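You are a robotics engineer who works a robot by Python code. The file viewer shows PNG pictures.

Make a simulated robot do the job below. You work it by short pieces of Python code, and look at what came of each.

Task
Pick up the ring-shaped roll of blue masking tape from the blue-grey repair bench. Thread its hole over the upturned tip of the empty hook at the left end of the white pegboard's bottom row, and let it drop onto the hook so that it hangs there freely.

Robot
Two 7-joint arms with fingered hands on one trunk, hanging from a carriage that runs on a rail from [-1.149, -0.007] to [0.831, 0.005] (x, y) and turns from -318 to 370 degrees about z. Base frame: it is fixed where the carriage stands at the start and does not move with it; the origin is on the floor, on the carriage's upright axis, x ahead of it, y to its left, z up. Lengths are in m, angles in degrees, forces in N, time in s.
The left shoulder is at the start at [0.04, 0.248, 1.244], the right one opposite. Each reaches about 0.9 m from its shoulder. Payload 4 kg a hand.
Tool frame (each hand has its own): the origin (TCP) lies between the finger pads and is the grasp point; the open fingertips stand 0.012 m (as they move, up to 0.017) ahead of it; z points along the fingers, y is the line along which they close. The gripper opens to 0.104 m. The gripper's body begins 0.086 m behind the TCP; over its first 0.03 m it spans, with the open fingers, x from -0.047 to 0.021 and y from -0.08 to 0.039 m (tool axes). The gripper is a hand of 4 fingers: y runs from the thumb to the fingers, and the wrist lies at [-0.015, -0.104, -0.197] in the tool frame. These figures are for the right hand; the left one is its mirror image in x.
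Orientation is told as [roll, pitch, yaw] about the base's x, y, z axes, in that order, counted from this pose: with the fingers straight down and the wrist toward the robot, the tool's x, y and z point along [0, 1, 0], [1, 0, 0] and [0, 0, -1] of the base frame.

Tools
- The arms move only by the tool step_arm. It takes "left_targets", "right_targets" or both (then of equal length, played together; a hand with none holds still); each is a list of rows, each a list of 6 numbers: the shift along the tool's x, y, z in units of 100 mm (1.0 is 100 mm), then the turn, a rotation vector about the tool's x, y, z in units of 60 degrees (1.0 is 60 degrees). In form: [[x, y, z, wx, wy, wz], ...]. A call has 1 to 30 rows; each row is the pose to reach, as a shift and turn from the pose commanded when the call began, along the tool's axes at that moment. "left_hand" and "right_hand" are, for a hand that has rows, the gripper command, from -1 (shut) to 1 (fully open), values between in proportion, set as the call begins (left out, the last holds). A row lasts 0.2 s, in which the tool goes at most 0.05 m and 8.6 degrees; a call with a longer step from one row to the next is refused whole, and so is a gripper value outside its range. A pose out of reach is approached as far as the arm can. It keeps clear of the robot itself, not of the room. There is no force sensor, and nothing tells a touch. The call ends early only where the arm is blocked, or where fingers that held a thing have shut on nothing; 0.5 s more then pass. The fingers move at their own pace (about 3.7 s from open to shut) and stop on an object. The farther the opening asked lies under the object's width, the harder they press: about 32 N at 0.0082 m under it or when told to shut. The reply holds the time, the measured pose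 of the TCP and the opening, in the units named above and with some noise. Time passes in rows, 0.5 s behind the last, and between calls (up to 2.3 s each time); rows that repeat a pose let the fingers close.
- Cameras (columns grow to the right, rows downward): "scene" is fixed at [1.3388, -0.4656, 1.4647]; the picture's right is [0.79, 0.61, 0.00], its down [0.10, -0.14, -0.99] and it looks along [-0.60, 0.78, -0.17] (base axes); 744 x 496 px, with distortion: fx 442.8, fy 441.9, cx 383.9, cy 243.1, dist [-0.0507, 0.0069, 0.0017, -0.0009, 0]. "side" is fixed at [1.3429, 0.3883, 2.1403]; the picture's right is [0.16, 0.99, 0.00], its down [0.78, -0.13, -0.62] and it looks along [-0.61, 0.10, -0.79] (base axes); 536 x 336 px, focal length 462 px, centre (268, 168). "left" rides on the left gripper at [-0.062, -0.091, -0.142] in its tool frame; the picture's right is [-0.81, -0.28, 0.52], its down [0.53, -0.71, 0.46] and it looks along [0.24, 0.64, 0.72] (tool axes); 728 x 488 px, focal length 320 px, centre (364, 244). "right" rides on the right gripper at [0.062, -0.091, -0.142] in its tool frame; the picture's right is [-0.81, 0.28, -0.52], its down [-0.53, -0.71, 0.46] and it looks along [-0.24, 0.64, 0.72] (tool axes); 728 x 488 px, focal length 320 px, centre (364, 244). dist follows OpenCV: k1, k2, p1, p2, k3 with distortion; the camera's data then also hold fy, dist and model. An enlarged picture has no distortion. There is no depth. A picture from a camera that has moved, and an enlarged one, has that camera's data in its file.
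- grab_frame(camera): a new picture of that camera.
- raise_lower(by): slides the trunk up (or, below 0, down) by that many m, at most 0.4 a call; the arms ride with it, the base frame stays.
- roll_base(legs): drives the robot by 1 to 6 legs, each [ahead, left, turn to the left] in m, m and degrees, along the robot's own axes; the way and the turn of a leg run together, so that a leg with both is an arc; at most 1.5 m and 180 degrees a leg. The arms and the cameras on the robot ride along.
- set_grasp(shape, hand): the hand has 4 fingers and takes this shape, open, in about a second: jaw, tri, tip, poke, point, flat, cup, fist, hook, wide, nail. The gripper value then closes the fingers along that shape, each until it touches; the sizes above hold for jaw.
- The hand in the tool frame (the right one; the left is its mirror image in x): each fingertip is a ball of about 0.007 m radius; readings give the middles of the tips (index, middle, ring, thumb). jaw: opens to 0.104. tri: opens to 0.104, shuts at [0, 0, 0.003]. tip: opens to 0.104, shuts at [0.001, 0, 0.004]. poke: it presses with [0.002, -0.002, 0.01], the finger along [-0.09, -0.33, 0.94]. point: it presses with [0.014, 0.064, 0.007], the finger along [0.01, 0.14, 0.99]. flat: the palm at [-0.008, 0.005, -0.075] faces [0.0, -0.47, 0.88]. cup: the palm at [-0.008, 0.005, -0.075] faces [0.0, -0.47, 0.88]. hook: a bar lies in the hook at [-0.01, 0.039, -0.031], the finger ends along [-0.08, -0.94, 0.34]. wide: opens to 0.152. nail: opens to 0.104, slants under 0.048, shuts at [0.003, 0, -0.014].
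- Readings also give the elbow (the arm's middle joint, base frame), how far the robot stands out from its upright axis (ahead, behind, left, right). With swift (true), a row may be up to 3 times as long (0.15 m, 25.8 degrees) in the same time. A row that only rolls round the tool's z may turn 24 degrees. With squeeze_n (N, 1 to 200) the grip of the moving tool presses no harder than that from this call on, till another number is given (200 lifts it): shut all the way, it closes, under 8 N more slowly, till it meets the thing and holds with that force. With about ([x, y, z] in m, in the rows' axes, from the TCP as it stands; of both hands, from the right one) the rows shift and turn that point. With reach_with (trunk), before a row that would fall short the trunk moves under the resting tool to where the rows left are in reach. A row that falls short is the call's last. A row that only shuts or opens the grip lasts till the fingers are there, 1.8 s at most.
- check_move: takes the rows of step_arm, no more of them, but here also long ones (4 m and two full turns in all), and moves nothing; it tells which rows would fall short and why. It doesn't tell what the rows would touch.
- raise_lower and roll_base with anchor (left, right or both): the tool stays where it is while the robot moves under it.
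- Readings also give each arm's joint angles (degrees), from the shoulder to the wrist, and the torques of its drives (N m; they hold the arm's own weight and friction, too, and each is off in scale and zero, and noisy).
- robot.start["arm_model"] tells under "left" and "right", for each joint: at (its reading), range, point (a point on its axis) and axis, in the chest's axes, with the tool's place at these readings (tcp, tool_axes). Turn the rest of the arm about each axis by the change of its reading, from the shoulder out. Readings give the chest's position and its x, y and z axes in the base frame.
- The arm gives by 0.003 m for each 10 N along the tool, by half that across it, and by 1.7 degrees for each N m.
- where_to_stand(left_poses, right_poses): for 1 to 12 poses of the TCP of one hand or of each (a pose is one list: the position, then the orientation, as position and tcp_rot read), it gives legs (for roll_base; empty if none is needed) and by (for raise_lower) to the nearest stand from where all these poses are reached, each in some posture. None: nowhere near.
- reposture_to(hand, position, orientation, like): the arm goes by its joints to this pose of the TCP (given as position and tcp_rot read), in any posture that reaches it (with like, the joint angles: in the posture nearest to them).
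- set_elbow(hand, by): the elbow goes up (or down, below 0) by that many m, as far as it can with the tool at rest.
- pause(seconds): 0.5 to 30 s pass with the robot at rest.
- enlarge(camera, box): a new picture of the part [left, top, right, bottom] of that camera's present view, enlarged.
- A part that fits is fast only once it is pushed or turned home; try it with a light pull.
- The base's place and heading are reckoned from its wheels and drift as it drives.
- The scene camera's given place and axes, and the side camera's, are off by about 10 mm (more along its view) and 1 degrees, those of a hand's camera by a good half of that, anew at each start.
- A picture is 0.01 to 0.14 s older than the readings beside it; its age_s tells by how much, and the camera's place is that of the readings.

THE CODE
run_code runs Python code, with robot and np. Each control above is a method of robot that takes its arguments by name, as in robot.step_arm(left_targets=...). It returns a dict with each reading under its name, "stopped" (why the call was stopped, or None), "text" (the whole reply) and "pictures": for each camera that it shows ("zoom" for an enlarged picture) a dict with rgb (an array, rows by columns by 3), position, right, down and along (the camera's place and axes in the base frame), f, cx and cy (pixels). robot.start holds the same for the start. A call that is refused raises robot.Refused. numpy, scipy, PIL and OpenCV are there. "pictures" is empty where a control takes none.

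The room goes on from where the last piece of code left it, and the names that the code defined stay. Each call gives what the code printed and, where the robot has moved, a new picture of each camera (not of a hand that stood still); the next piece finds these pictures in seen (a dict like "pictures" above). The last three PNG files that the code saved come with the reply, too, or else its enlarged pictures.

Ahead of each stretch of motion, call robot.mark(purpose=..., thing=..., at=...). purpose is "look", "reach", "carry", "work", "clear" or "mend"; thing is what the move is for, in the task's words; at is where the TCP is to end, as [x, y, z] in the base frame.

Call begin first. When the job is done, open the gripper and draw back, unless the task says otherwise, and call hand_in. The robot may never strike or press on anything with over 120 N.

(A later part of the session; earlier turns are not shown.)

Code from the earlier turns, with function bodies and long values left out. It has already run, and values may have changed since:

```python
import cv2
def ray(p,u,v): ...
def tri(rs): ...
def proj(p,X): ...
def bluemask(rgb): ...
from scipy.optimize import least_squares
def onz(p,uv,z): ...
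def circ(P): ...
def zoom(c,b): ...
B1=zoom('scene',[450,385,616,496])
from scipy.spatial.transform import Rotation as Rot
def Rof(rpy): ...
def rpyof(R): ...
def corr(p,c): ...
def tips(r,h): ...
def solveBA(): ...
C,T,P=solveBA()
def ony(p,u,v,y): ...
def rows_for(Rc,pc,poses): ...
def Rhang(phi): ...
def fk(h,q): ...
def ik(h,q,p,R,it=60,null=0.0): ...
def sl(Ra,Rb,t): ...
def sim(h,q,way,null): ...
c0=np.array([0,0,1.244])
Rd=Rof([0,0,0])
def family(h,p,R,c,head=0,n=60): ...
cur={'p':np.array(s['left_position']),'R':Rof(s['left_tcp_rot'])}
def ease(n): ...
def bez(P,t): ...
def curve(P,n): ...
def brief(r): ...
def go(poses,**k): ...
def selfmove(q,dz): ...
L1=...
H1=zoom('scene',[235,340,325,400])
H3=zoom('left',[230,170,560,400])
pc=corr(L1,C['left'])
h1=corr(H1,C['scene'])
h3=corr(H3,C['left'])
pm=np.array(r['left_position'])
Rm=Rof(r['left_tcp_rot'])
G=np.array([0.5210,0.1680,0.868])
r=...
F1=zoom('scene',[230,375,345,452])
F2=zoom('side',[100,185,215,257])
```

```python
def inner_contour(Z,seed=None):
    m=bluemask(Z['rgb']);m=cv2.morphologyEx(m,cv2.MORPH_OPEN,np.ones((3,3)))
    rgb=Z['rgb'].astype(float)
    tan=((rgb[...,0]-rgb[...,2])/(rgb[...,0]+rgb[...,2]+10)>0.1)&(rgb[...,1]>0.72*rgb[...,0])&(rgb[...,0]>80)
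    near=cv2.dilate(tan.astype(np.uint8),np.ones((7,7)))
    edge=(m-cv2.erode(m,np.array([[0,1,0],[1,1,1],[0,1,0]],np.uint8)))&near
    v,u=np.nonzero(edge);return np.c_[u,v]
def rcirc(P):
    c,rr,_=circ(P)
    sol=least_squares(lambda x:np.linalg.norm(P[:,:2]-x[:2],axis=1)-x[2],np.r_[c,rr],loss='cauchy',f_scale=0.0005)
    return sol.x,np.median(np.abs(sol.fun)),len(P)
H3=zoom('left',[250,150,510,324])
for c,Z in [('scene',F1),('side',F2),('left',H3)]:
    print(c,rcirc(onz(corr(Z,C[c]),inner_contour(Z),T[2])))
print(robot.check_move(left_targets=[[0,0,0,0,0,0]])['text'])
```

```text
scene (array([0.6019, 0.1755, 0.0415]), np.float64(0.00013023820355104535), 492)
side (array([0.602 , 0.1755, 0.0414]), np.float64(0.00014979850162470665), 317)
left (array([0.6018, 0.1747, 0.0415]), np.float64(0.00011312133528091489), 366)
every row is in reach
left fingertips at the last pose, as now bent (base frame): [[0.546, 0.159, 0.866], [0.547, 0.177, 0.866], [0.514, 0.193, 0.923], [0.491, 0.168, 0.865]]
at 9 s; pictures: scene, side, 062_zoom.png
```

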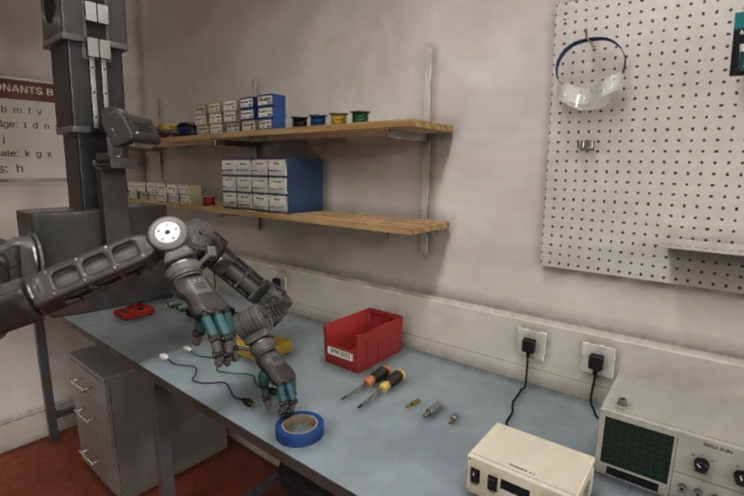

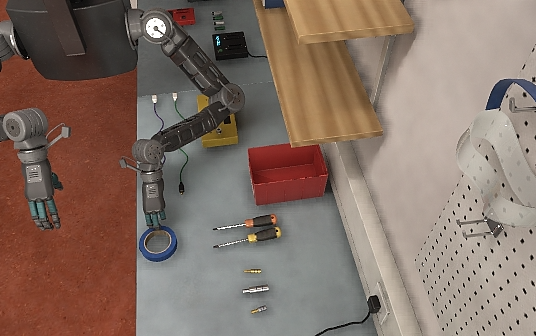

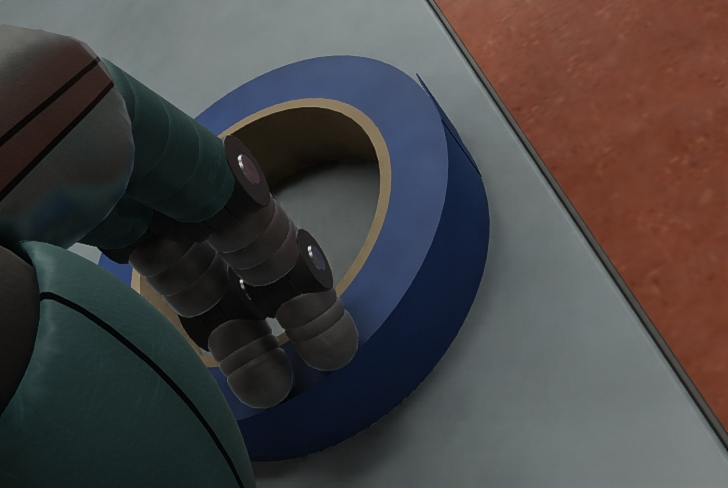

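```python
G0=G.copy();G=np.array([0.5553,0.1752,0.868])
robot.mark(purpose='mend',thing='roll of blue masking tape',at=G.tolist())
path=[G0+[0,0,0.012],G0+[0,0,0.026],G0+[0.006,0.001,0.036],G0+[0.019,0.004,0.039],G+[-0.004,-0.001,0.036],G+[0,0,0.030]]
r=go([(p,Rd) for p in path])
F1=zoom('scene',[230,375,345,452])
F2=zoom('side',[100,195,215,267])
H3=zoom('left',[250,180,510,354])
for c,Z in [('scene',F1),('side',F2),('left',H3)]:
    print(c,rcirc(onz(corr(Z,C[c]),inner_contour(Z),T[2])))
```

```text
stopped None
time: 10.1
left_position: [0.5546, 0.1768, 0.8982]
left_tcp_rot: [-0.2, 0.1, 0.2]
left_grip_width: 0.046
left_shape: tri
left_fingertips: [[-0.0089, 0.0298, 0.0038], [0.0091, 0.0297, 0.0035], [0.0246, -0.0075, -0.0547], [0.0002, -0.0303, 0.003]]
left_joint angles: [32.0, 37.9, -43.6, 109.7, 23.1, -79.0, 47.4]
left_joint torques: [14.32, 2.49, 8.27, 4.19, -0.34, 0.37, 0.04]
left_elbow: [0.2006, 0.4301, 1.029]
right_position: [0.6081, -0.0364, 1.1284]
left joints allow a turn about the tool's z of: [210.0, -60.0]
trunk travel left (down, up): [-0.366, 0.397]
robot x, y, heading: [0.0025, 0.0016, 0.1]
stands out: [0.683, 0.094, 0.512, 0.421]
chest position: [-0.0009, 0.0004, 1.245]
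chest axes: [[1.0, 0.0, 0.0], [0.0, 1.0, 0.0], [0.0, 0.0, 1.0]]
scene (array([0.6054, 0.1746, 0.0415]), np.float64(0.00014315670847505485), 502)
side (array([0.6055, 0.1747, 0.0414]), np.float64(0.00017018296424565343), 286)
left (array([0.6055, 0.1729, 0.041 ]), np.float64(6.398802619423175e-05), 582)
at 10 s; pictures: scene, left, side, 066_zoom.png, 067_zoom.png, 068_zoom.png
```

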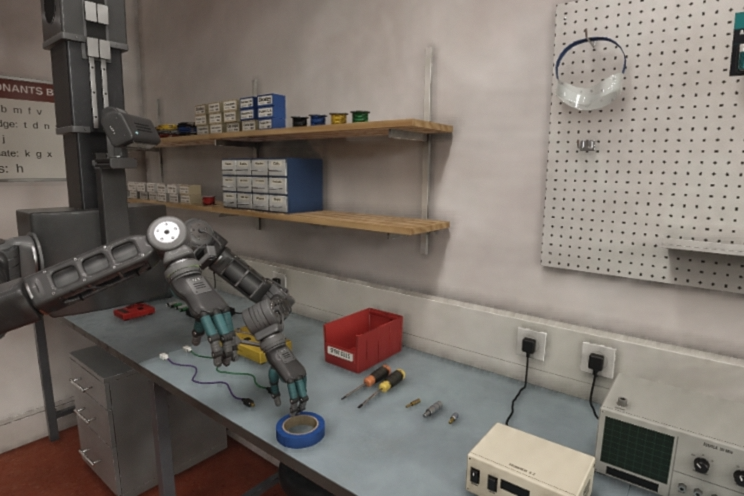

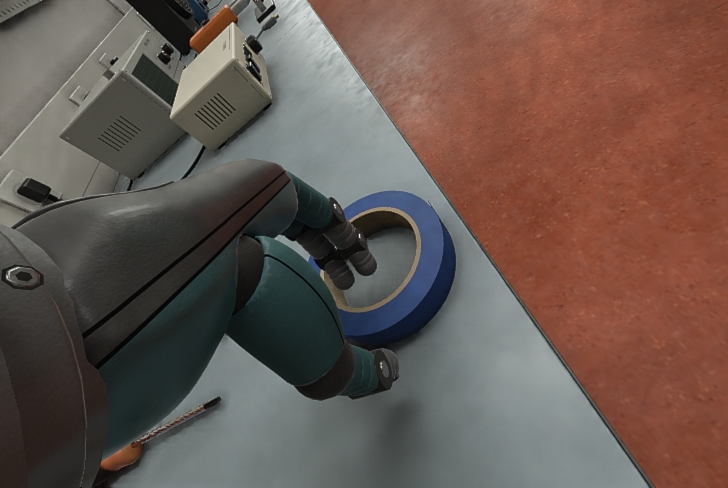

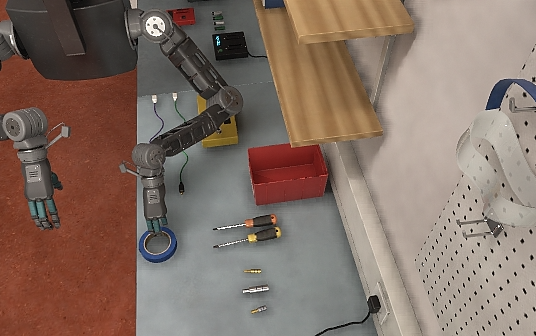

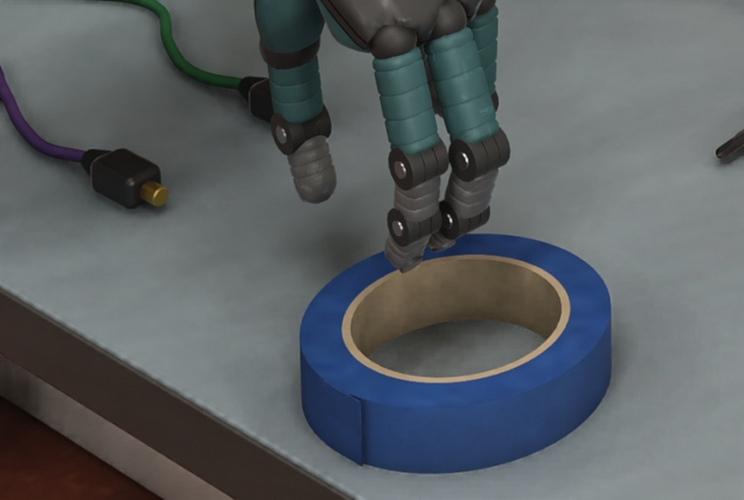

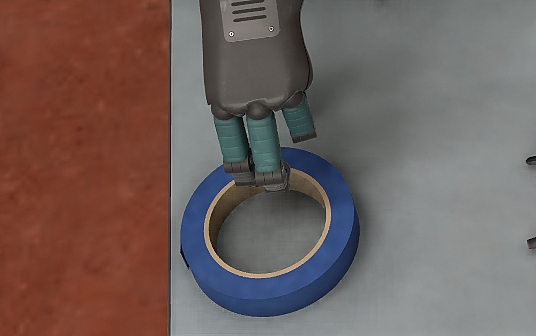

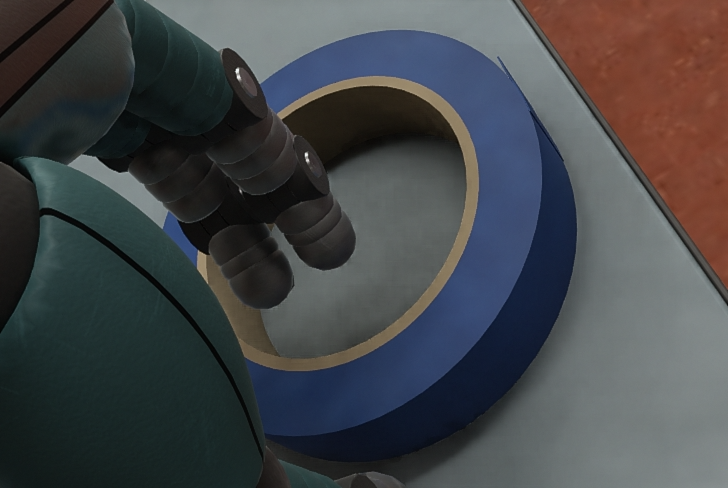

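```python
G=np.array([0.5592,0.1735,0.868])
robot.mark(purpose='reach',thing='roll of blue masking tape',at=G.tolist())
r=go([(p,Rd) for p in curve([cur['p'],G+[0,0,0.02],G],4)])
F1=zoom('scene',[230,375,345,452])
fit=rcirc(onz(corr(F1,C['scene']),inner_contour(F1),T[2]));print(fit)
if r['stopped'] is None and np.linalg.norm(np.array(r['left_position'])-G)<0.004 and np.linalg.norm(fit[0][:2]-[0.6054,0.1746])<0.004:
    r=go([(G,Rd)],left_hand=-1,squeeze_n=20)
F1=zoom('scene',[230,375,345,452])
F2=zoom('side',[100,195,215,267])
H3=zoom('left',[250,170,540,364])
```

```text
stopped None
time: 11.3
left_position: [0.5587, 0.1726, 0.8673]
left_tcp_rot: [-0.2, 0.0, 0.2]
left_grip_width: 0.046
left_shape: tri
left_fingertips: [[-0.0089, 0.0298, 0.0038], [0.0091, 0.0297, 0.0035], [0.0246, -0.0075, -0.0547], [0.0002, -0.0303, 0.003]]
left_joint angles: [30.4, 36.8, -44.8, 106.2, 20.7, -75.0, 47.4]
left_joint torques: [14.3, 2.97, 8.32, 3.95, -0.34, 0.36, 0.01]
left_elbow: [0.1981, 0.4268, 1.0218]
right_position: [0.6081, -0.0365, 1.1283]
left joints allow a turn about the tool's z of: [200.0, -90.0]
trunk travel left (down, up): [-0.366, 0.397]
robot x, y, heading: [0.0025, 0.0016, 0.1]
stands out: [0.683, 0.094, 0.507, 0.421]
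chest position: [-0.001, 0.0003, 1.245]
chest axes: [[1.0, 0.0, -0.0001], [0.0, 1.0, -0.0001], [0.0001, 0.0001, 1.0]]
(array([0.6055, 0.1745, 0.0415]), np.float64(0.00011434374685014709), 423)
stopped None
time: 13.4
left_position: [0.5589, 0.1728, 0.8674]
left_tcp_rot: [-0.2, 0.0, 0.2]
left_grip_width: 0.0099
left_shape: tri
left_fingertips: [[-0.0077, 0.0098, 0.0037], [0.0084, 0.0109, 0.0046], [0.0249, -0.0069, -0.061], [0.0003, -0.015, 0.0028]]
left_joint angles: [30.3, 36.8, -44.8, 106.2, 20.7, -74.9, 47.5]
left_joint torques: [14.31, 2.96, 8.43, 4.2, -0.3, 0.3, 0.01]
left_elbow: [0.1981, 0.4268, 1.0218]
right_position: [0.6082, -0.0365, 1.1283]
left joints allow a turn about the tool's z of: [200.0, -90.0]
trunk travel left (down, up): [-0.366, 0.397]
robot x, y, heading: [0.0025, 0.0016, 0.1]
stands out: [0.683, 0.094, 0.507, 0.421]
chest position: [-0.0009, 0.0003, 1.245]
chest axes: [[1.0, 0.0, 0.0], [0.0, 1.0, -0.0001], [0.0, 0.0001, 1.0]]
at 13 s; pictures: scene, left, side, 073_zoom.png, 074_zoom.png, 075_zoom.png
```

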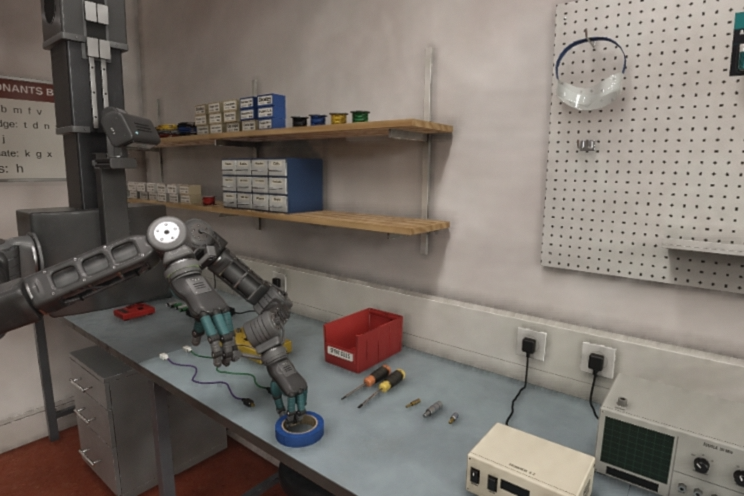

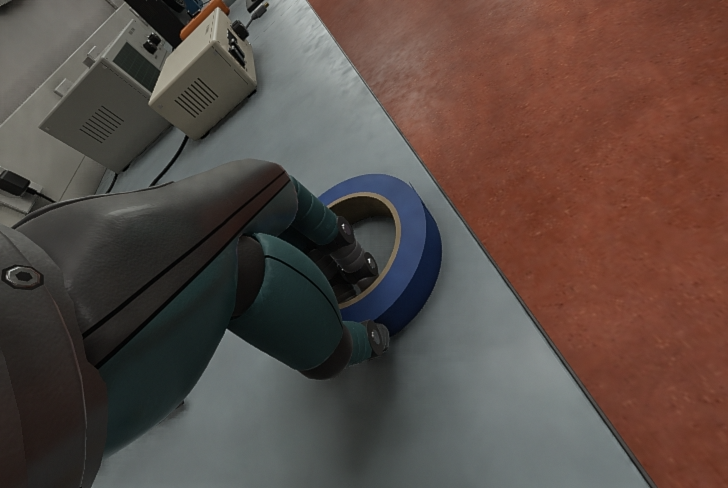

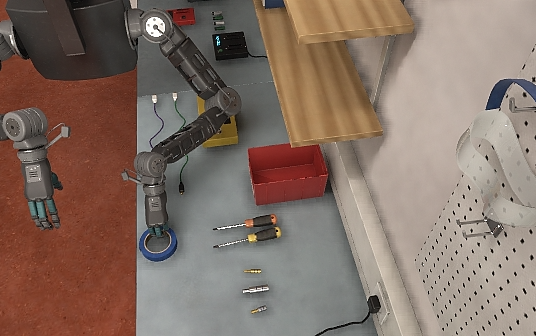

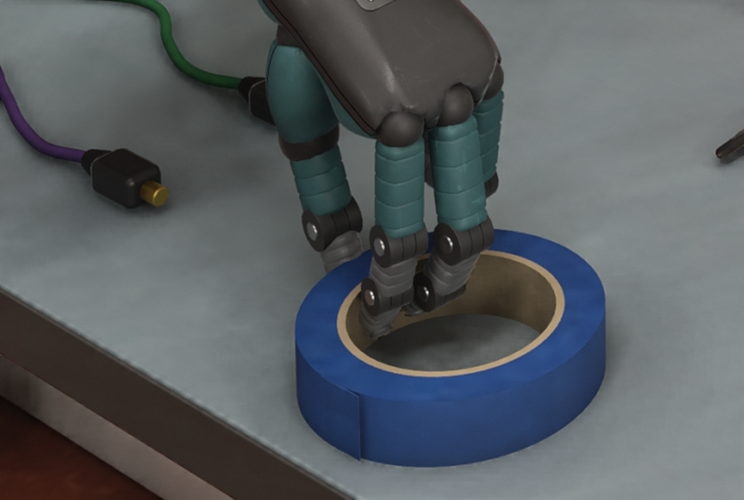

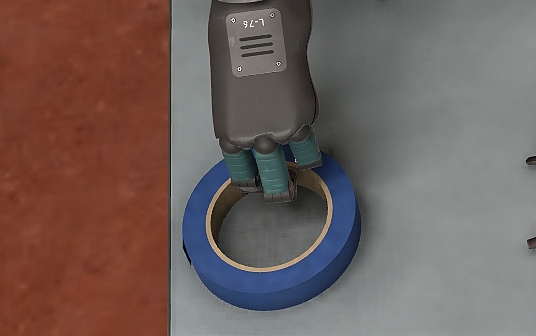

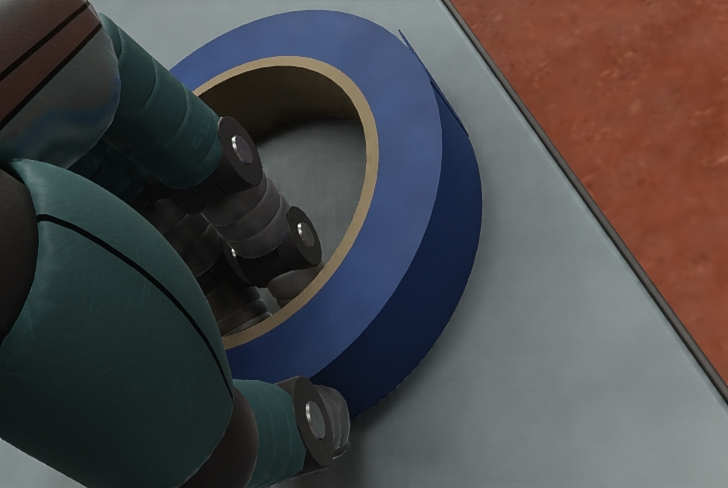

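```python
print(rcirc(onz(corr(F1,C['scene']),inner_contour(F1),T[2])))
Rh=Rhang(90)
ph=np.array([1.034,0.755,1.46])
for cx in (0.6,0.7):
    print('hang',cx);family('left',ph,Rh,np.array([cx,0,1.244]),n=50)
```

```text
(array([0.6013, 0.1758, 0.0415]), np.float64(0.00013001290120753448), 398)
hang 0.6
    [ 41.  39.  21.  95. -73. -47.  43.] [0.82 0.46 1.08] 49
    [ 32.  62.   8.  95. -57. -67.  54.] [0.75 0.54 1.13] 48
    [  70.    1.   52.   95. -156.   -6.   82.] [0.95 0.28 1.15] 8
    [ 31.  77.  -4.  95. -46. -78.  63.] [0.7  0.56 1.2 ] 37
    [ 80.  -5.  62.  95. 120. -11. 156.] [0.96 0.25 1.2 ] 16
    [ 32.  80.  -8.  95. -43. -80.  66.] [0.7  0.57 1.21] 35
    [ 84.  -7.  67.  95. 107. -15. 165.] [0.96 0.24 1.22] 7
    [ 37.  83. -15.  95. -41. -82.  68.] [0.69 0.57 1.22] 33
    [ 121.   88. -105.   95.  -35.  -86.   73.] [0.68 0.57 1.26] 29
    [ -1.  99.  10.  95. -28. -90.  79.] [0.67 0.57 1.3 ] 25
    [100. -11.  83.  95.  88. -29. 170.] [0.96 0.21 1.3 ] 2
    [116. -11. 100.  95.  76. -44. 166.] [0.93 0.22 1.38] 6
    [ -3. 129. -14.  95.   2. -97. 106.] [0.68 0.51 1.44] 18
    [ -6. 137. -18.  95.  10. -96. 114.] [0.69 0.48 1.47] 10
    [145.   3. 130.  95.  53. -72. 151.] [0.84 0.29 1.5 ] 17
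    [-11. 147. -24.  95.  22. -93. 124.] [0.72 0.44 1.5 ] 0
    [  56.   14.   38.   95.   84.   22. -141.] [0.91 0.35 1.09] 31
    [ 70.   1.  52.  95.  23.   6. -96.] [0.95 0.28 1.15] 24
    [ 77.  -4.  60.  95. -47.   8. -34.] [0.96 0.25 1.19] 19
    [ 84.  -7.  67.  95. -72.  14. -16.] [0.96 0.24 1.22] 16
    [ -66.   92.   82.   95.  145.   86. -107.] [0.68 0.57 1.26] 0
    [  -9.  142.  -21.   95. -164.   94.  -61.] [0.71 0.46 1.48] 0
hang 0.7
    [ 20.  48.  35. 112. -55. -54.  37.] [0.83 0.5  1.06] 32
    [ 56.  10.  48. 112. -47. -16. -13.] [1.01 0.33 1.09] 32
    [ 63.   5.  52. 112. -26. -11. -40.] [1.03 0.3  1.11] 28
    [ -2.  64.  42. 112. -47. -68.  51.] [0.76 0.55 1.12] 32
    [ 65.   3.  54. 112. -14. -10. -55.] [1.04 0.29 1.12] 26
    [ 170.  113. -134.  112.  -45.  -71.   54.] [0.74 0.56 1.14] 0
    [-47.  74.  72. 112. -38. -80.  64.] [0.7  0.57 1.2 ] 19
    [  86.   -8.   70.  112.   55.  -21. -142.] [1.07 0.23 1.23] 15
    [ 93. 105. -75. 112. -31. -85.  72.] [0.68 0.57 1.25] 30
    [  91.  -10.   73.  112.   57.  -24. -148.] [1.06 0.22 1.26] 13
    [ 64. 110. -53. 112. -25. -89.  80.] [0.67 0.56 1.3 ] 26
    [ 48. 115. -43. 112. -19. -92.  87.] [0.67 0.55 1.34] 23
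    [ 36. 122. -38. 112. -12. -95.  95.] [0.67 0.53 1.38] 20
    [141.  -7. 114. 112.  50. -64. 172.] [0.95 0.24 1.49] 0
    [  9. 147. -37. 112.  13. -94. 124.] [0.72 0.44 1.51] 0
    [170.  13. 134. 112.  32. -85. 147.] [0.82 0.34 1.55] 0
    [ 57.  10.  48. 112. 135.  15. 164.] [1.02 0.33 1.09] 8
    [  70.   -0.   57.  112. -164.   10.   90.] [1.05 0.27 1.15] 0
    [ -55.   75.   79.  112.  144.   81. -114.] [0.7  0.57 1.21] 11
at 13 s; pictures: none, as the robot has not moved
```

```python
qg=np.array(r['left_joint angles'])
up=G+[0,0,0.07]
ql,e=ik('left',qg,up-c0,Rd);print(ql)
cx=0.66;cc=np.array([cx,0.004,1.244])
pp=np.array([1.034,0.675,1.465])
qp,e=ik('left',[35,36,33,120,-62,-48,28],pp-cc,Rh);print(qp,e,fk('left',qp)[2][3]+cc)
q=ql.copy()
for i,t in enumerate(np.linspace(0,1,41)):
    p,R,pts,_=fk('left',ql*(1-t)+qp*t)
    q,e=ik('left',q,p,R)
    if i%4==0: print(round(t,2),(p+c0).round(3),'z',R[:,2].round(2),'y',R[:,1].round(2),'elb',(pts[3]+c0).round(2),'|',q.round(),(fk('left',q)[2][3]+c0).round(2))
```

```text
[ 35.4789  37.3255 -41.985  111.2848  25.8052 -83.819   46.0432]
[ 34.7937  32.4927  23.6133 116.7168 -66.0258 -52.2996  25.9331] 5.64878085072765e-07 [0.8755 0.4371 1.0408]
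0.0 [0.559 0.174 0.938] z [-0. -0. -1.] y [ 1. -0.  0.] elb [0.22 0.43 1.04] | [ 35.  37. -42. 111.  26. -84.  46.] [0.22 0.43 1.04]
0.1 [0.608 0.211 0.999] z [ 0.22  0.04 -0.97] y [0.97 0.06 0.22] elb [0.22 0.43 1.04] | [ 38.  40. -39. 112.  19. -80.  47.] [0.22 0.44 1.05]
0.2 [0.643 0.257 1.065] z [ 0.41  0.12 -0.9 ] y [0.9  0.13 0.42] elb [0.22 0.43 1.04] | [ 41.  43. -37. 112.  11. -76.  49.] [0.22 0.46 1.07]
0.3 [0.661 0.311 1.134] z [ 0.56  0.23 -0.8 ] y [0.78 0.18 0.6 ] elb [0.22 0.43 1.04] | [ 43.  46. -34. 113.   3. -74.  51.] [0.22 0.47 1.09]
0.4 [0.662 0.37  1.202] z [ 0.65  0.36 -0.67] y [0.64 0.21 0.74] elb [0.22 0.43 1.04] | [ 44.  50. -31. 113.  -5. -73.  54.] [0.21 0.49 1.1 ]
0.5 [0.646 0.431 1.266] z [ 0.68  0.51 -0.53] y [0.49 0.22 0.84] elb [0.22 0.43 1.04] | [ 45.  55. -28. 114. -12. -74.  56.] [0.2  0.51 1.12]
0.6 [0.614 0.491 1.324] z [ 0.65  0.65 -0.39] y [0.34 0.2  0.92] elb [0.22 0.43 1.04] | [ 44.  60. -25. 115. -19. -75.  58.] [0.18 0.52 1.14]
0.7 [0.568 0.547 1.374] z [ 0.56  0.79 -0.26] y [0.21 0.17 0.96] elb [0.22 0.43 1.04] | [ 43.  67. -22. 115. -25. -78.  60.] [0.15 0.54 1.16]
0.8 [0.511 0.597 1.414] z [ 0.41  0.9  -0.15] y [0.1  0.11 0.99] elb [0.22 0.43 1.04] | [ 39.  75. -18. 116. -29. -84.  62.] [0.12 0.56 1.19]
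0.9 [0.445 0.639 1.444] z [ 0.22  0.97 -0.06] y [0.03 0.05 1.  ] elb [0.22 0.43 1.04] | [ 32.  89. -14. 116. -28. -92.  67.] [0.07 0.57 1.25]
1.0 [0.374 0.671 1.465] z [ 0.  1. -0.] y [0. 0. 1.] elb [0.22 0.43 1.04] | [  34.  106.  -23.  117.  -22. -103.   74.] [0.02 0.56 1.32]
at 13 s; pictures: none, as the robot has not moved
```

```python
robot.mark(purpose='carry',thing='roll of blue masking tape',at=[1.034,0.752,1.45])
r=go([(p,Rd) for p in curve([cur['p'],up],6)])
F1=zoom('scene',[230,345,345,422])
F2=zoom('side',[90,190,205,262])
H3=zoom('left',[250,170,540,364])
def fit_ring(views,c,n):
    # circle of radius T[3] (core/blue border) on the face toward the hand
    n=np.array(n,float);a=np.cross(n,[0.3,0.5,0.8]);a/=np.linalg.norm(a);b=np.cross(n,a)
    data=[]
    for cam,Z,uv in views:
        p=corr(Z,C[cam]);uv=uv[np.linspace(0,len(uv)-1,min(len(uv),150)).astype(int)]
        data.append((np.array(p['position']),np.array([ray(p,u,v)[1] for u,v in uv])))
    def nn(x): m=n+a*x[3]+b*x[4];return m/np.linalg.norm(m)
    def res(x):
        m=nn(x);out=[]
        for o,D in data:
            X=o+D*(((x[:3]-o)@m)/(D@m))[:,None];out.append(np.linalg.norm(X-x[:3],axis=1)-T[3])
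        return np.concatenate(out)
    sol=least_squares(res,np.r_[c,0,0],loss='soft_l1',f_scale=0.002,x_scale=[.01,.01,.01,.2,.2])
    sol=least_squares(res,sol.x,loss='cauchy',f_scale=0.0005,x_scale=[.01,.01,.01,.2,.2])
    return sol.x[:3],nn(sol.x),np.median(np.abs(sol.fun))
def inhand(r,views):
    pm=np.array(r['left_position']);Rm=Rof(r['left_tcp_rot'])
    c,n,e=fit_ring([(k,Z,inner_contour(Z)) for k,Z in views],pm+Rm@[0.002,0.0425,-0.009],Rm[:,2])
    print([k for k,_ in views],'world',c,n,'tool',Rm.T@(c-pm),Rm.T@n,round(e,5));return c,n
inhand(r,[('left',H3)]);inhand(r,[('scene',F1),('side',F2)])
```

```text
stopped None
time: 15.0
left_position: [0.5581, 0.1731, 0.939]
left_tcp_rot: [-0.2, 0.1, 0.2]
left_grip_width: 0.01
left_shape: tri
left_fingertips: [[-0.0077, 0.0098, 0.0037], [0.0084, 0.0109, 0.0046], [0.0248, -0.0055, -0.0647], [-0.0001, -0.0147, 0.0023]]
left_joint angles: [35.2, 37.0, -41.4, 111.3, 25.7, -84.1, 45.8]
left_joint torques: [16.1, 2.01, 8.87, 3.88, -0.33, 0.34, 0.01]
left_elbow: [0.2155, 0.4267, 1.035]
right_position: [0.6081, -0.0364, 1.1282]
left joints allow a turn about the tool's z of: [210.0, -50.0]
trunk travel left (down, up): [-0.366, 0.397]
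robot x, y, heading: [0.0025, 0.0016, 0.1]
stands out: [0.683, 0.094, 0.508, 0.421]
chest position: [-0.001, 0.0004, 1.245]
chest axes: [[1.0, 0.0, 0.0], [0.0, 1.0, 0.0], [0.0, 0.0, 1.0]]
['left'] world [0.6038 0.1755 0.9436] [-0.0393  0.0039 -0.9992] tool [ 0.0022  0.0457 -0.0047] [ 0.0076 -0.0376  0.9993] 6e-05
['scene', 'side'] world [0.6017 0.1768 0.9445] [-0.0476  0.0073 -0.9988] tool [ 0.0035  0.0436 -0.0056] [ 0.011  -0.0458  0.9989] 0.00013
at 15 s; pictures: scene, left, side, 078_zoom.png, 079_zoom.png, 080_zoom.png
```

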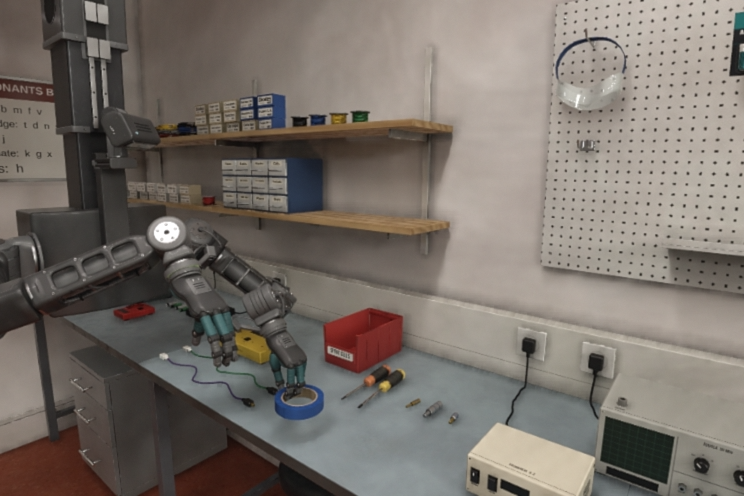

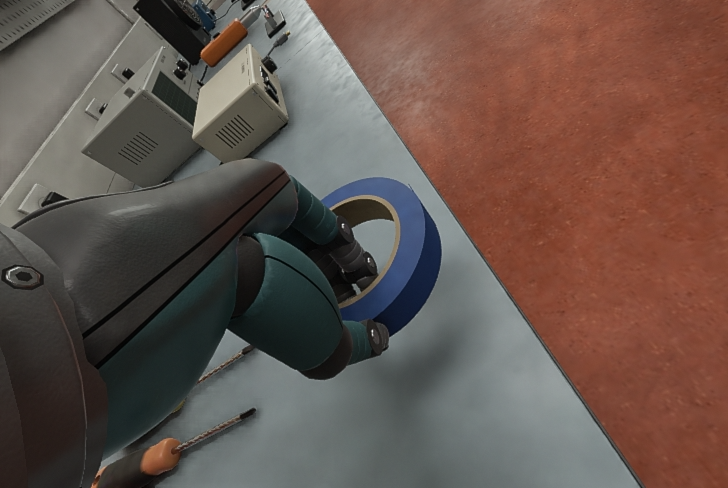

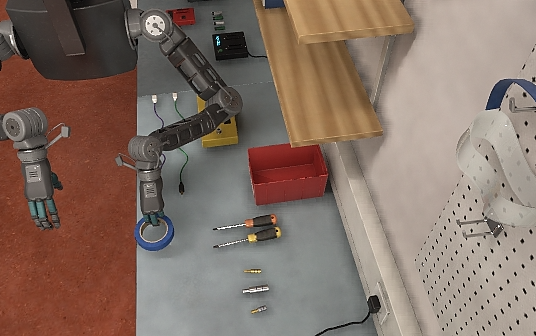

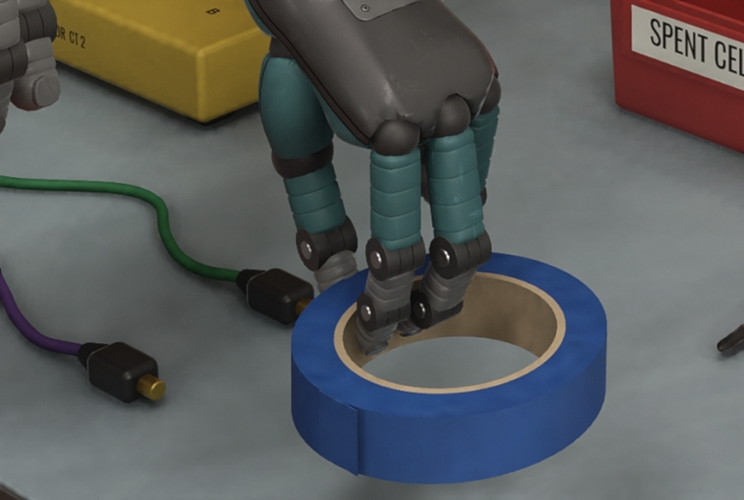

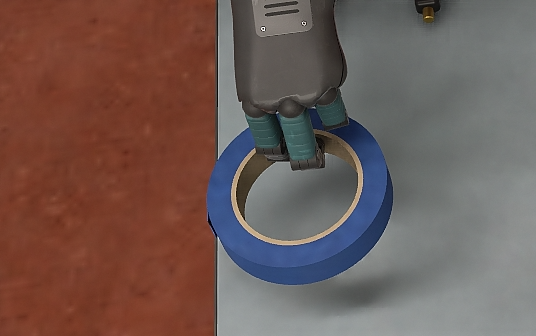

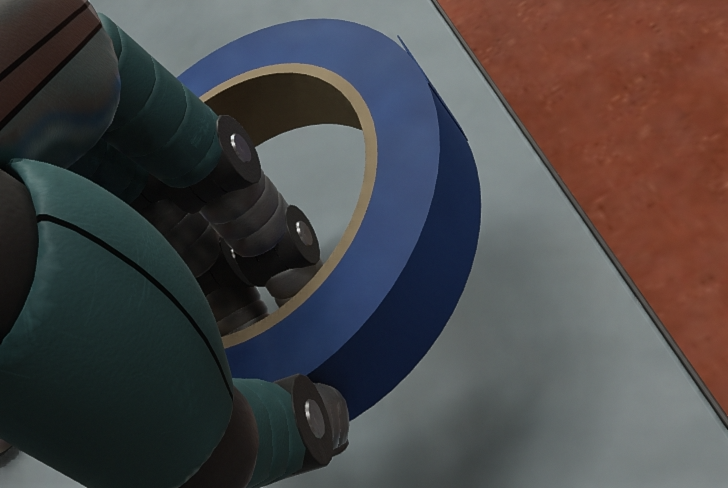

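```python
pp=np.array([1.036,0.665,1.470])
qp,e=ik('left',qp,pp-cc,Rh)
poses=[]
for t in 0.36*ease(12):
    p,R,pts,_=fk('left',ql*(1-t)+qp*t);poses.append((p+c0,Rot.from_matrix(R).as_matrix()))
ck=robot.check_move(left_targets=rows_for(cur['R'],cur['p'],poses));print(ck['text'])
if ck['text'].startswith('every row'):
    r=go(poses)
H3=zoom('left',[250,170,540,364])
inhand(r,[('left',H3)])
```

```text
every row is in reach
left fingertips at the last pose, as now bent (base frame): [[0.676, 0.338, 1.18], [0.67, 0.354, 1.182], [0.611, 0.344, 1.222], [0.655, 0.34, 1.165]]
stopped None
time: 17.8
left_position: [0.6632, 0.3417, 1.1772]
left_tcp_rot: [8.2, -43.2, 15.0]
left_grip_width: 0.01
left_shape: tri
left_fingertips: [[-0.0077, 0.0098, 0.0037], [0.0084, 0.0109, 0.0046], [0.0248, -0.0055, -0.0647], [-0.0005, -0.0153, 0.0026]]
left_joint angles: [44.1, 48.1, -32.8, 113.4, -1.4, -74.2, 51.8]
left_joint torques: [16.76, 4.45, 9.96, 2.55, -0.7, 0.45, 0.03]
left_elbow: [0.2143, 0.4786, 1.0963]
right_position: [0.6081, -0.0365, 1.1282]
left joints allow a turn about the tool's z of: [230.0, -190.0]
trunk travel left (down, up): [-0.366, 0.397]
robot x, y, heading: [0.0025, 0.0016, 0.1]
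stands out: [0.686, 0.094, 0.562, 0.421]
chest position: [0.0005, -0.0007, 1.2426]
chest axes: [[1.0, 0.0, -0.0001], [0.0, 1.0, -0.0001], [0.0001, 0.0001, 1.0]]
['left'] world [0.689  0.3498 1.2119] [ 0.5896  0.3083 -0.7466] tool [ 0.0021  0.0435 -0.0065] [ 0.0027 -0.0378  0.9993] 5e-05
at 18 s; pictures: scene, left, side, 084_zoom.png
```

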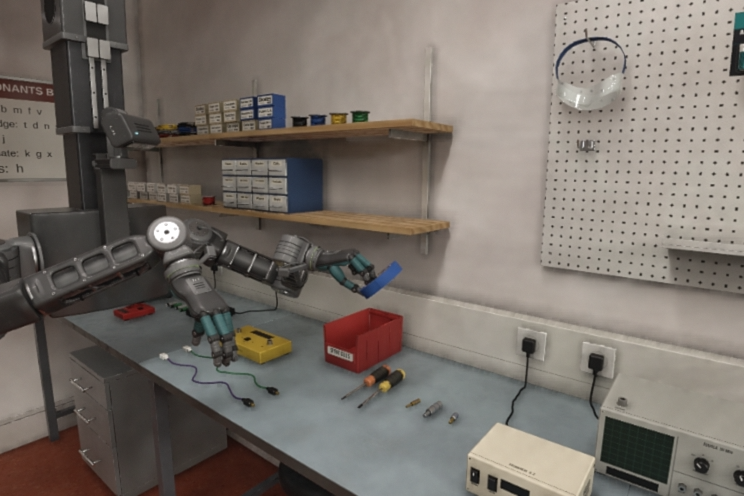

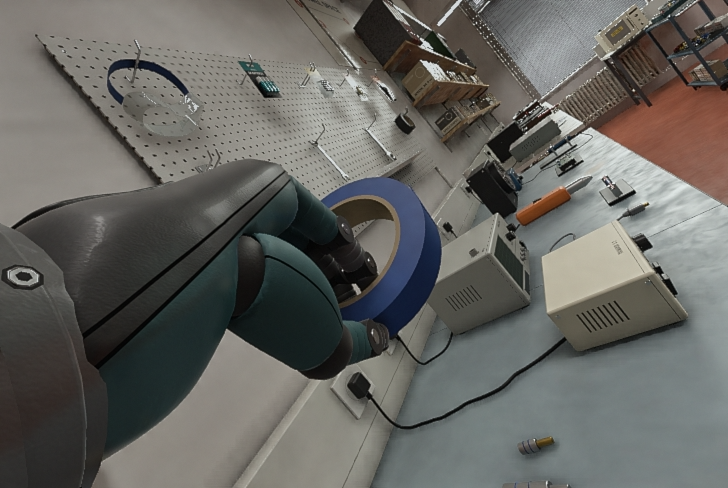

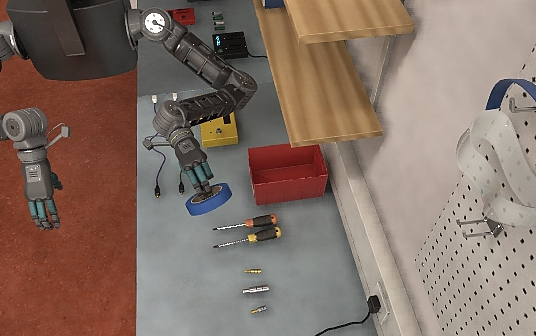

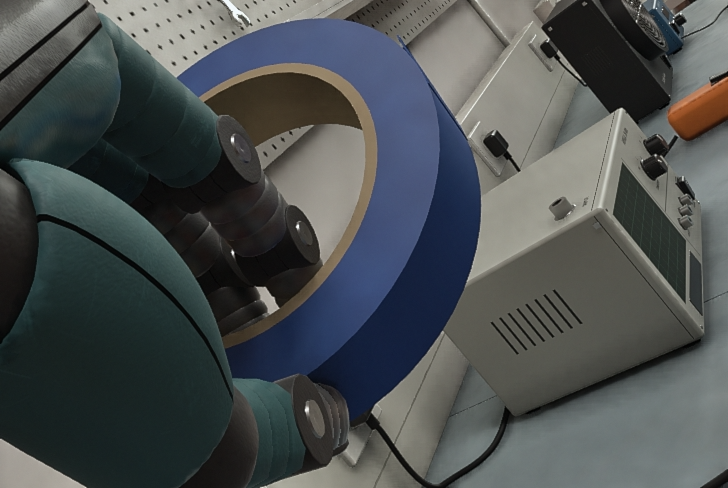

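```python
print('scope corner',tri([ray(corr(H3,C['left']),598,213),ray(corr(B1,C['scene']),662,103)]))
J1=zoom('left',[20,0,440,281])
J2=zoom('left',[160,125,265,195])
J3=zoom('scene',[550,115,634,171])
```

```text
scope corner (array([1.1797, 0.4531, 0.9989]), [0.0009866717279460983, 0.0009866717279458247])
at 18 s; pictures: 086_zoom.png, 087_zoom.png, 088_zoom.png
```

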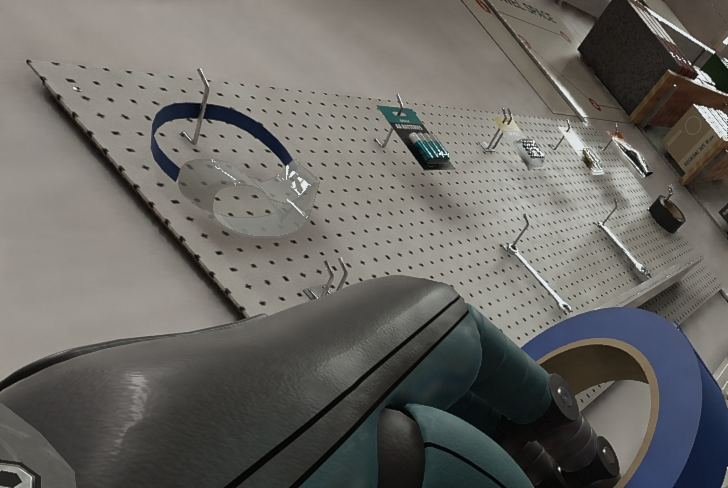

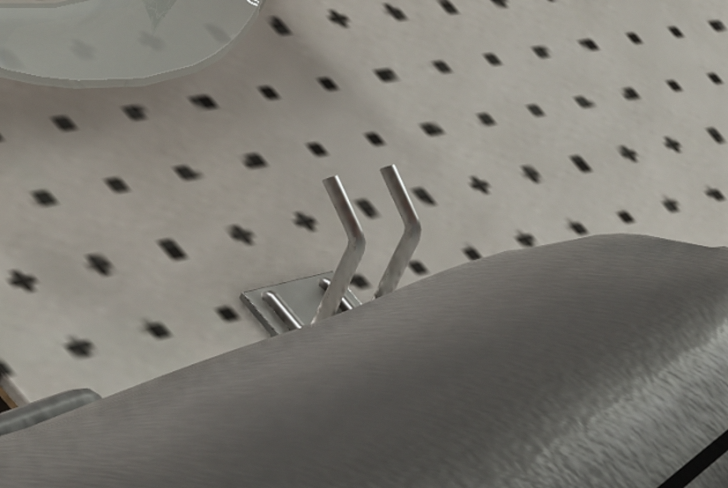

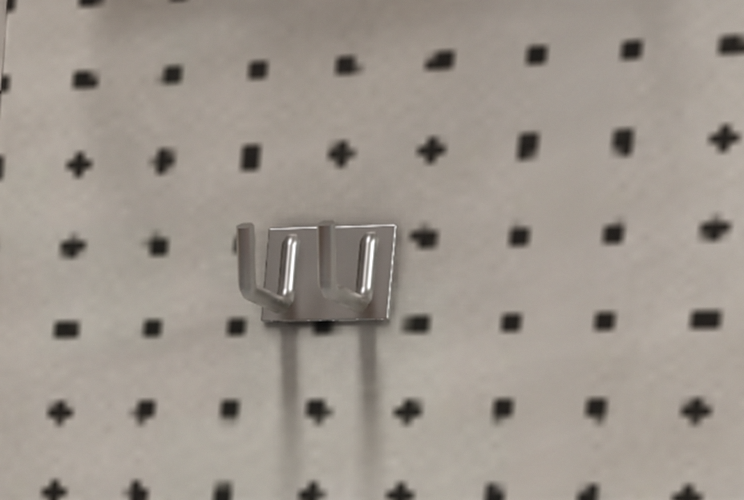

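```python
print(proj(corr(J2,C['left']),[P['tipL'],P['tipR'],P['bendL'],P['bendR']]))
robot.mark(purpose='carry',thing='roll of blue masking tape',at=[1.034,0.752,1.45])
r=robot.roll_base(legs=[[0.66,0.003,0]]);brief(r)
H3=zoom('left',[250,170,540,364])
inhand(r,[('left',H3)])
cc=np.array(r['chest position']);Rc=np.array(r['chest axes']).T
qn=np.array(r['left_joint angles'])
qp,e=ik('left',qp,Rc.T@(pp-cc),Rc.T@Rh);print(qp,e)
for t in np.linspace(0,1,11):
    p,R,pts,_=fk('left',qn*(1-t)+qp*t);print((Rc@p+cc).round(3),R[:,2].round(2),(Rc@pts[3]+cc).round(3))
```

```text
[[331.0759 181.3519]
 [387.9482 170.9932]
 [360.6639 248.4196]
 [415.4998 237.1783]]
stopped None
time: 21.8
left_position: [1.311, 0.3556, 1.1762]
left_tcp_rot: [8.1, -43.2, 15.8]
left_grip_width: 0.01
left_shape: tri
left_fingertips: [[-0.0073, 0.0116, 0.0037], [0.01, 0.0112, 0.0037], [0.0248, -0.0055, -0.0647], [0.0009, -0.0153, 0.003]]
left_joint angles: [44.1, 48.1, -32.8, 113.4, -1.4, -74.2, 51.8]
left_joint torques: [16.38, 4.56, 9.85, 2.62, -0.68, 0.46, 0.04]
left_elbow: [0.8655, 0.4869, 1.0968]
right_position: [1.2606, -0.0231, 1.1278]
trunk travel left (down, up): [-0.365, 0.398]
robot x, y, heading: [0.65, 0.0045, 1.0]
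stands out: [0.686, 0.094, 0.562, 0.421]
chest position: [0.6538, 0.0045, 1.2431]
chest axes: [[0.9999, 0.0148, 0.0001], [-0.0148, 0.9999, 0.0001], [-0.0001, -0.0001, 1.0]]
['left'] world [1.3383 0.3656 1.2108] [ 0.5803  0.3298 -0.7447] tool [ 0.0029  0.0448 -0.0051] [ 0.0187 -0.0373  0.9991] 7e-05
[ 37.3899  31.8478  19.7605 115.6134 -67.6    -53.7483  25.9556] 7.690939454234504e-07
[1.312 0.356 1.176] [ 0.62  0.31 -0.72] [0.865 0.486 1.097]
[1.313 0.379 1.229] [ 0.69  0.38 -0.62] [0.867 0.482 1.092]
[1.306 0.407 1.278] [ 0.73  0.45 -0.51] [0.87  0.477 1.088]
[1.291 0.438 1.324] [ 0.74  0.54 -0.4 ] [0.871 0.472 1.083]
[1.27  0.471 1.364] [ 0.72  0.63 -0.3 ] [0.873 0.467 1.078]
[1.242 0.506 1.398] [ 0.66  0.72 -0.21] [0.874 0.462 1.073]
[1.208 0.541 1.425] [ 0.58  0.81 -0.14] [0.875 0.457 1.068]
[1.17  0.576 1.446] [ 0.46  0.88 -0.08] [0.875 0.452 1.063]
[1.128 0.609 1.46 ] [ 0.33  0.94 -0.04] [0.875 0.447 1.057]
[1.083 0.639 1.468] [ 0.18  0.98 -0.01] [0.875 0.442 1.052]
[1.036 0.665 1.47 ] [ 0.01  1.   -0.  ] [0.874 0.436 1.046]
at 22 s; pictures: scene, right, left, side, 090_zoom.png
```

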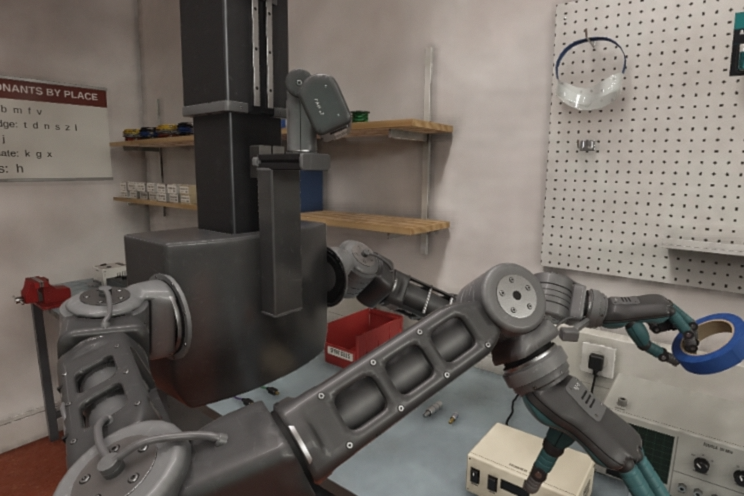

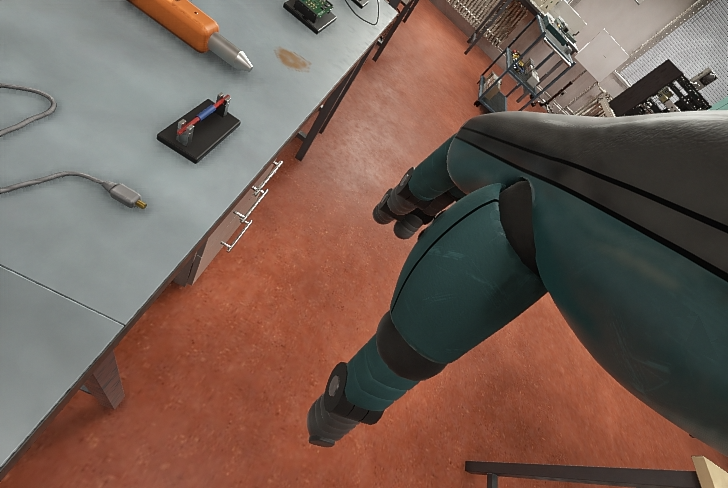

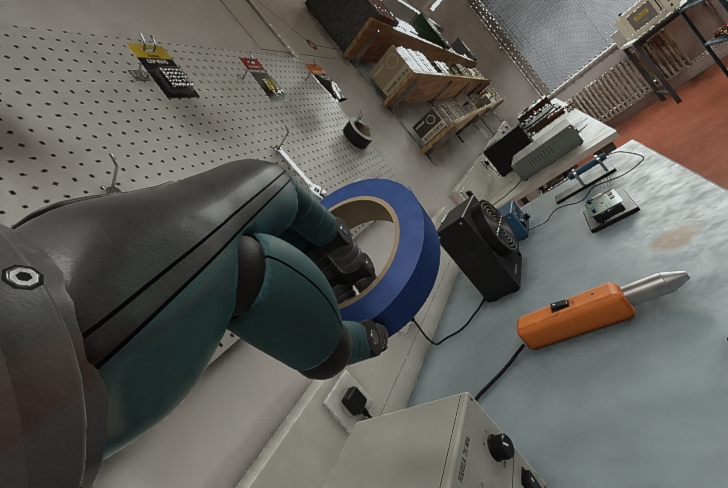

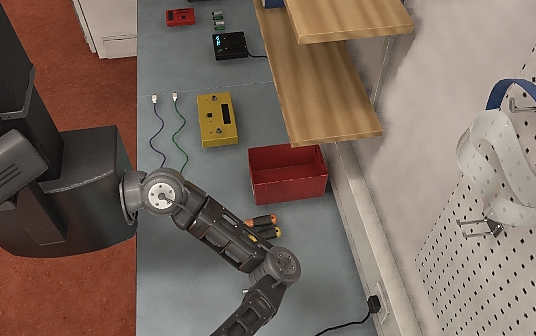

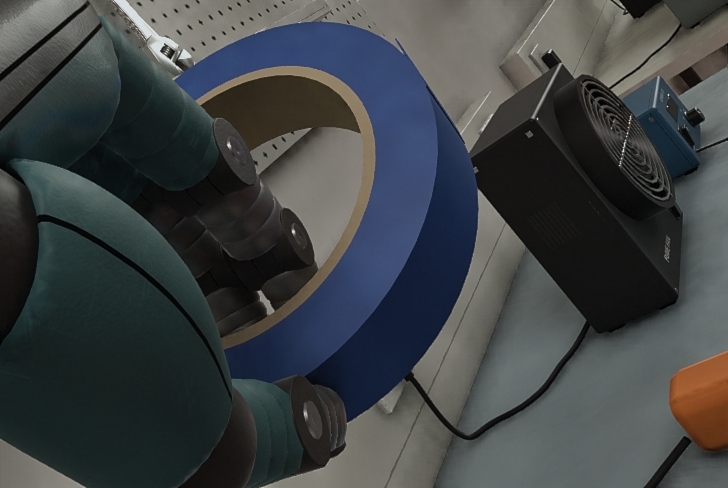

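```python
F1=zoom('scene',[630,305,744,381])
c1,_=inhand(r,[('scene',F1)]);c2,_=inhand(r,[('left',H3)]);print('drift',c1-c2)
Rh2=Rot.from_euler('x',2,degrees=True).as_matrix()@Rh
if np.linalg.norm(c1-c2)<0.015:
    pp=np.array([1.037,0.665,1.470]);pp[0]-=(c1-c2)[0]
    qp,e=ik('left',qp,Rc.T@(pp-cc),Rc.T@Rh2)
    try:
        r=robot.reposture_to(hand='left',position=pp.tolist(),orientation=rpyof(Rh2).tolist(),like=qp.tolist());brief(r)
        cur['p']=pp.copy();cur['R']=Rh2
        F1=zoom('scene',[520,95,670,195])
        F2=zoom('side',[370,180,530,280])
        H3=zoom('left',[270,150,500,304])
        inhand(r,[('left',H3)]);inhand(r,[('scene',F1),('side',F2)])
    except robot.Refused as e: print('refused',e)
```

```text
['scene'] world [1.334  0.3699 1.2105] [ 0.5749  0.3316 -0.748 ] tool [ 0.0084  0.0424 -0.0061] [ 0.022  -0.0429  0.9988] 7e-05
['left'] world [1.3383 0.3656 1.2108] [ 0.5803  0.3298 -0.7447] tool [ 0.0029  0.0448 -0.0051] [ 0.0187 -0.0373  0.9991] 7e-05
drift [-0.0043  0.0043 -0.0004]
stopped stopped (left hand): the arm was blocked; the commanded pose is now the measured one
time: 25.3
left_position: [1.1186, 0.6823, 1.2915]
left_tcp_rot: [8.4, -69.7, 63.9]
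left_grip_width: 0.0091
left_shape: tri
left_fingertips: [[-0.0081, 0.01, 0.0044], [0.0078, 0.011, 0.0035], [0.0248, -0.0055, -0.0647], [0.0009, -0.0153, 0.003]]
left_joint angles: [23.1, 99.6, -25.3, 116.1, -9.5, -93.5, 91.7]
left_joint torques: [9.22, 11.18, 11.01, -1.07, -0.89, -0.05, 0.07]
left_elbow: [0.6978, 0.5763, 1.2926]
right_position: [1.2607, -0.025, 1.1266]
trunk travel left (down, up): [-0.366, 0.397]
robot x, y, heading: [0.6545, 0.0073, 0.7]
stands out: [0.682, 0.094, 0.693, 0.421]
chest position: [0.6543, 0.0047, 1.2429]
chest axes: [[0.9999, 0.0117, -0.0003], [-0.0117, 0.9999, 0.0], [0.0003, 0.0, 1.0]]
stopped (left hand): the arm was blocked; the commanded pose is now the measured one
['left'] world [1.1255 0.6909 1.3353] [ 0.2777  0.8881 -0.3663] tool [-0.0017  0.0448 -0.0054] [-0.0047 -0.0245  0.9997] 5e-05
Traceback (most recent call last):
  File "code30", line 14, in <module>
    inhand(r,[('left',H3)]);inhand(r,[('scene',F1),('side',F2)])
                            ~~~~~~^^^^^^^^^^^^^^^^^^^^^^^^^^^^^^
  File "code26", line 25, in inhand
    c,n,e=fit_ring([(k,Z,inner_contour(Z)) for k,Z in views],pm+Rm@[0.002,0.0425,-0.009],Rm[:,2])
          ~~~~~~~~^^^^^^^^^^^^^^^^^^^^^^^^^^^^^^^^^^^^^^^^^^^^^^^^^^^^^^^^^^^^^^^^^^^^^^^^^^^^^^^
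  File "code26", line 20, in fit_ring
    sol=least_squares(res,np.r_[c,0,0],loss='soft_l1',f_scale=0.002,x_scale=[.01,.01,.01,.2,.2])
  File "code26", line 18, in res
    X=o+D*(((x[:3]-o)@m)/(D@m))[:,None];out.append(np.linalg.norm(X-x[:3],axis=1)-T[3])
                          ~^~
ValueError: matmul: Input operand 1 has a mismatch in its core dimension 0, with gufunc signature (n?,k),(k,m?)->(n?,m?) (size 3 is different from 0)
at 25 s; pictures: scene, left, side, 094_zoom.png, 095_zoom.png, 096_zoom.png
```

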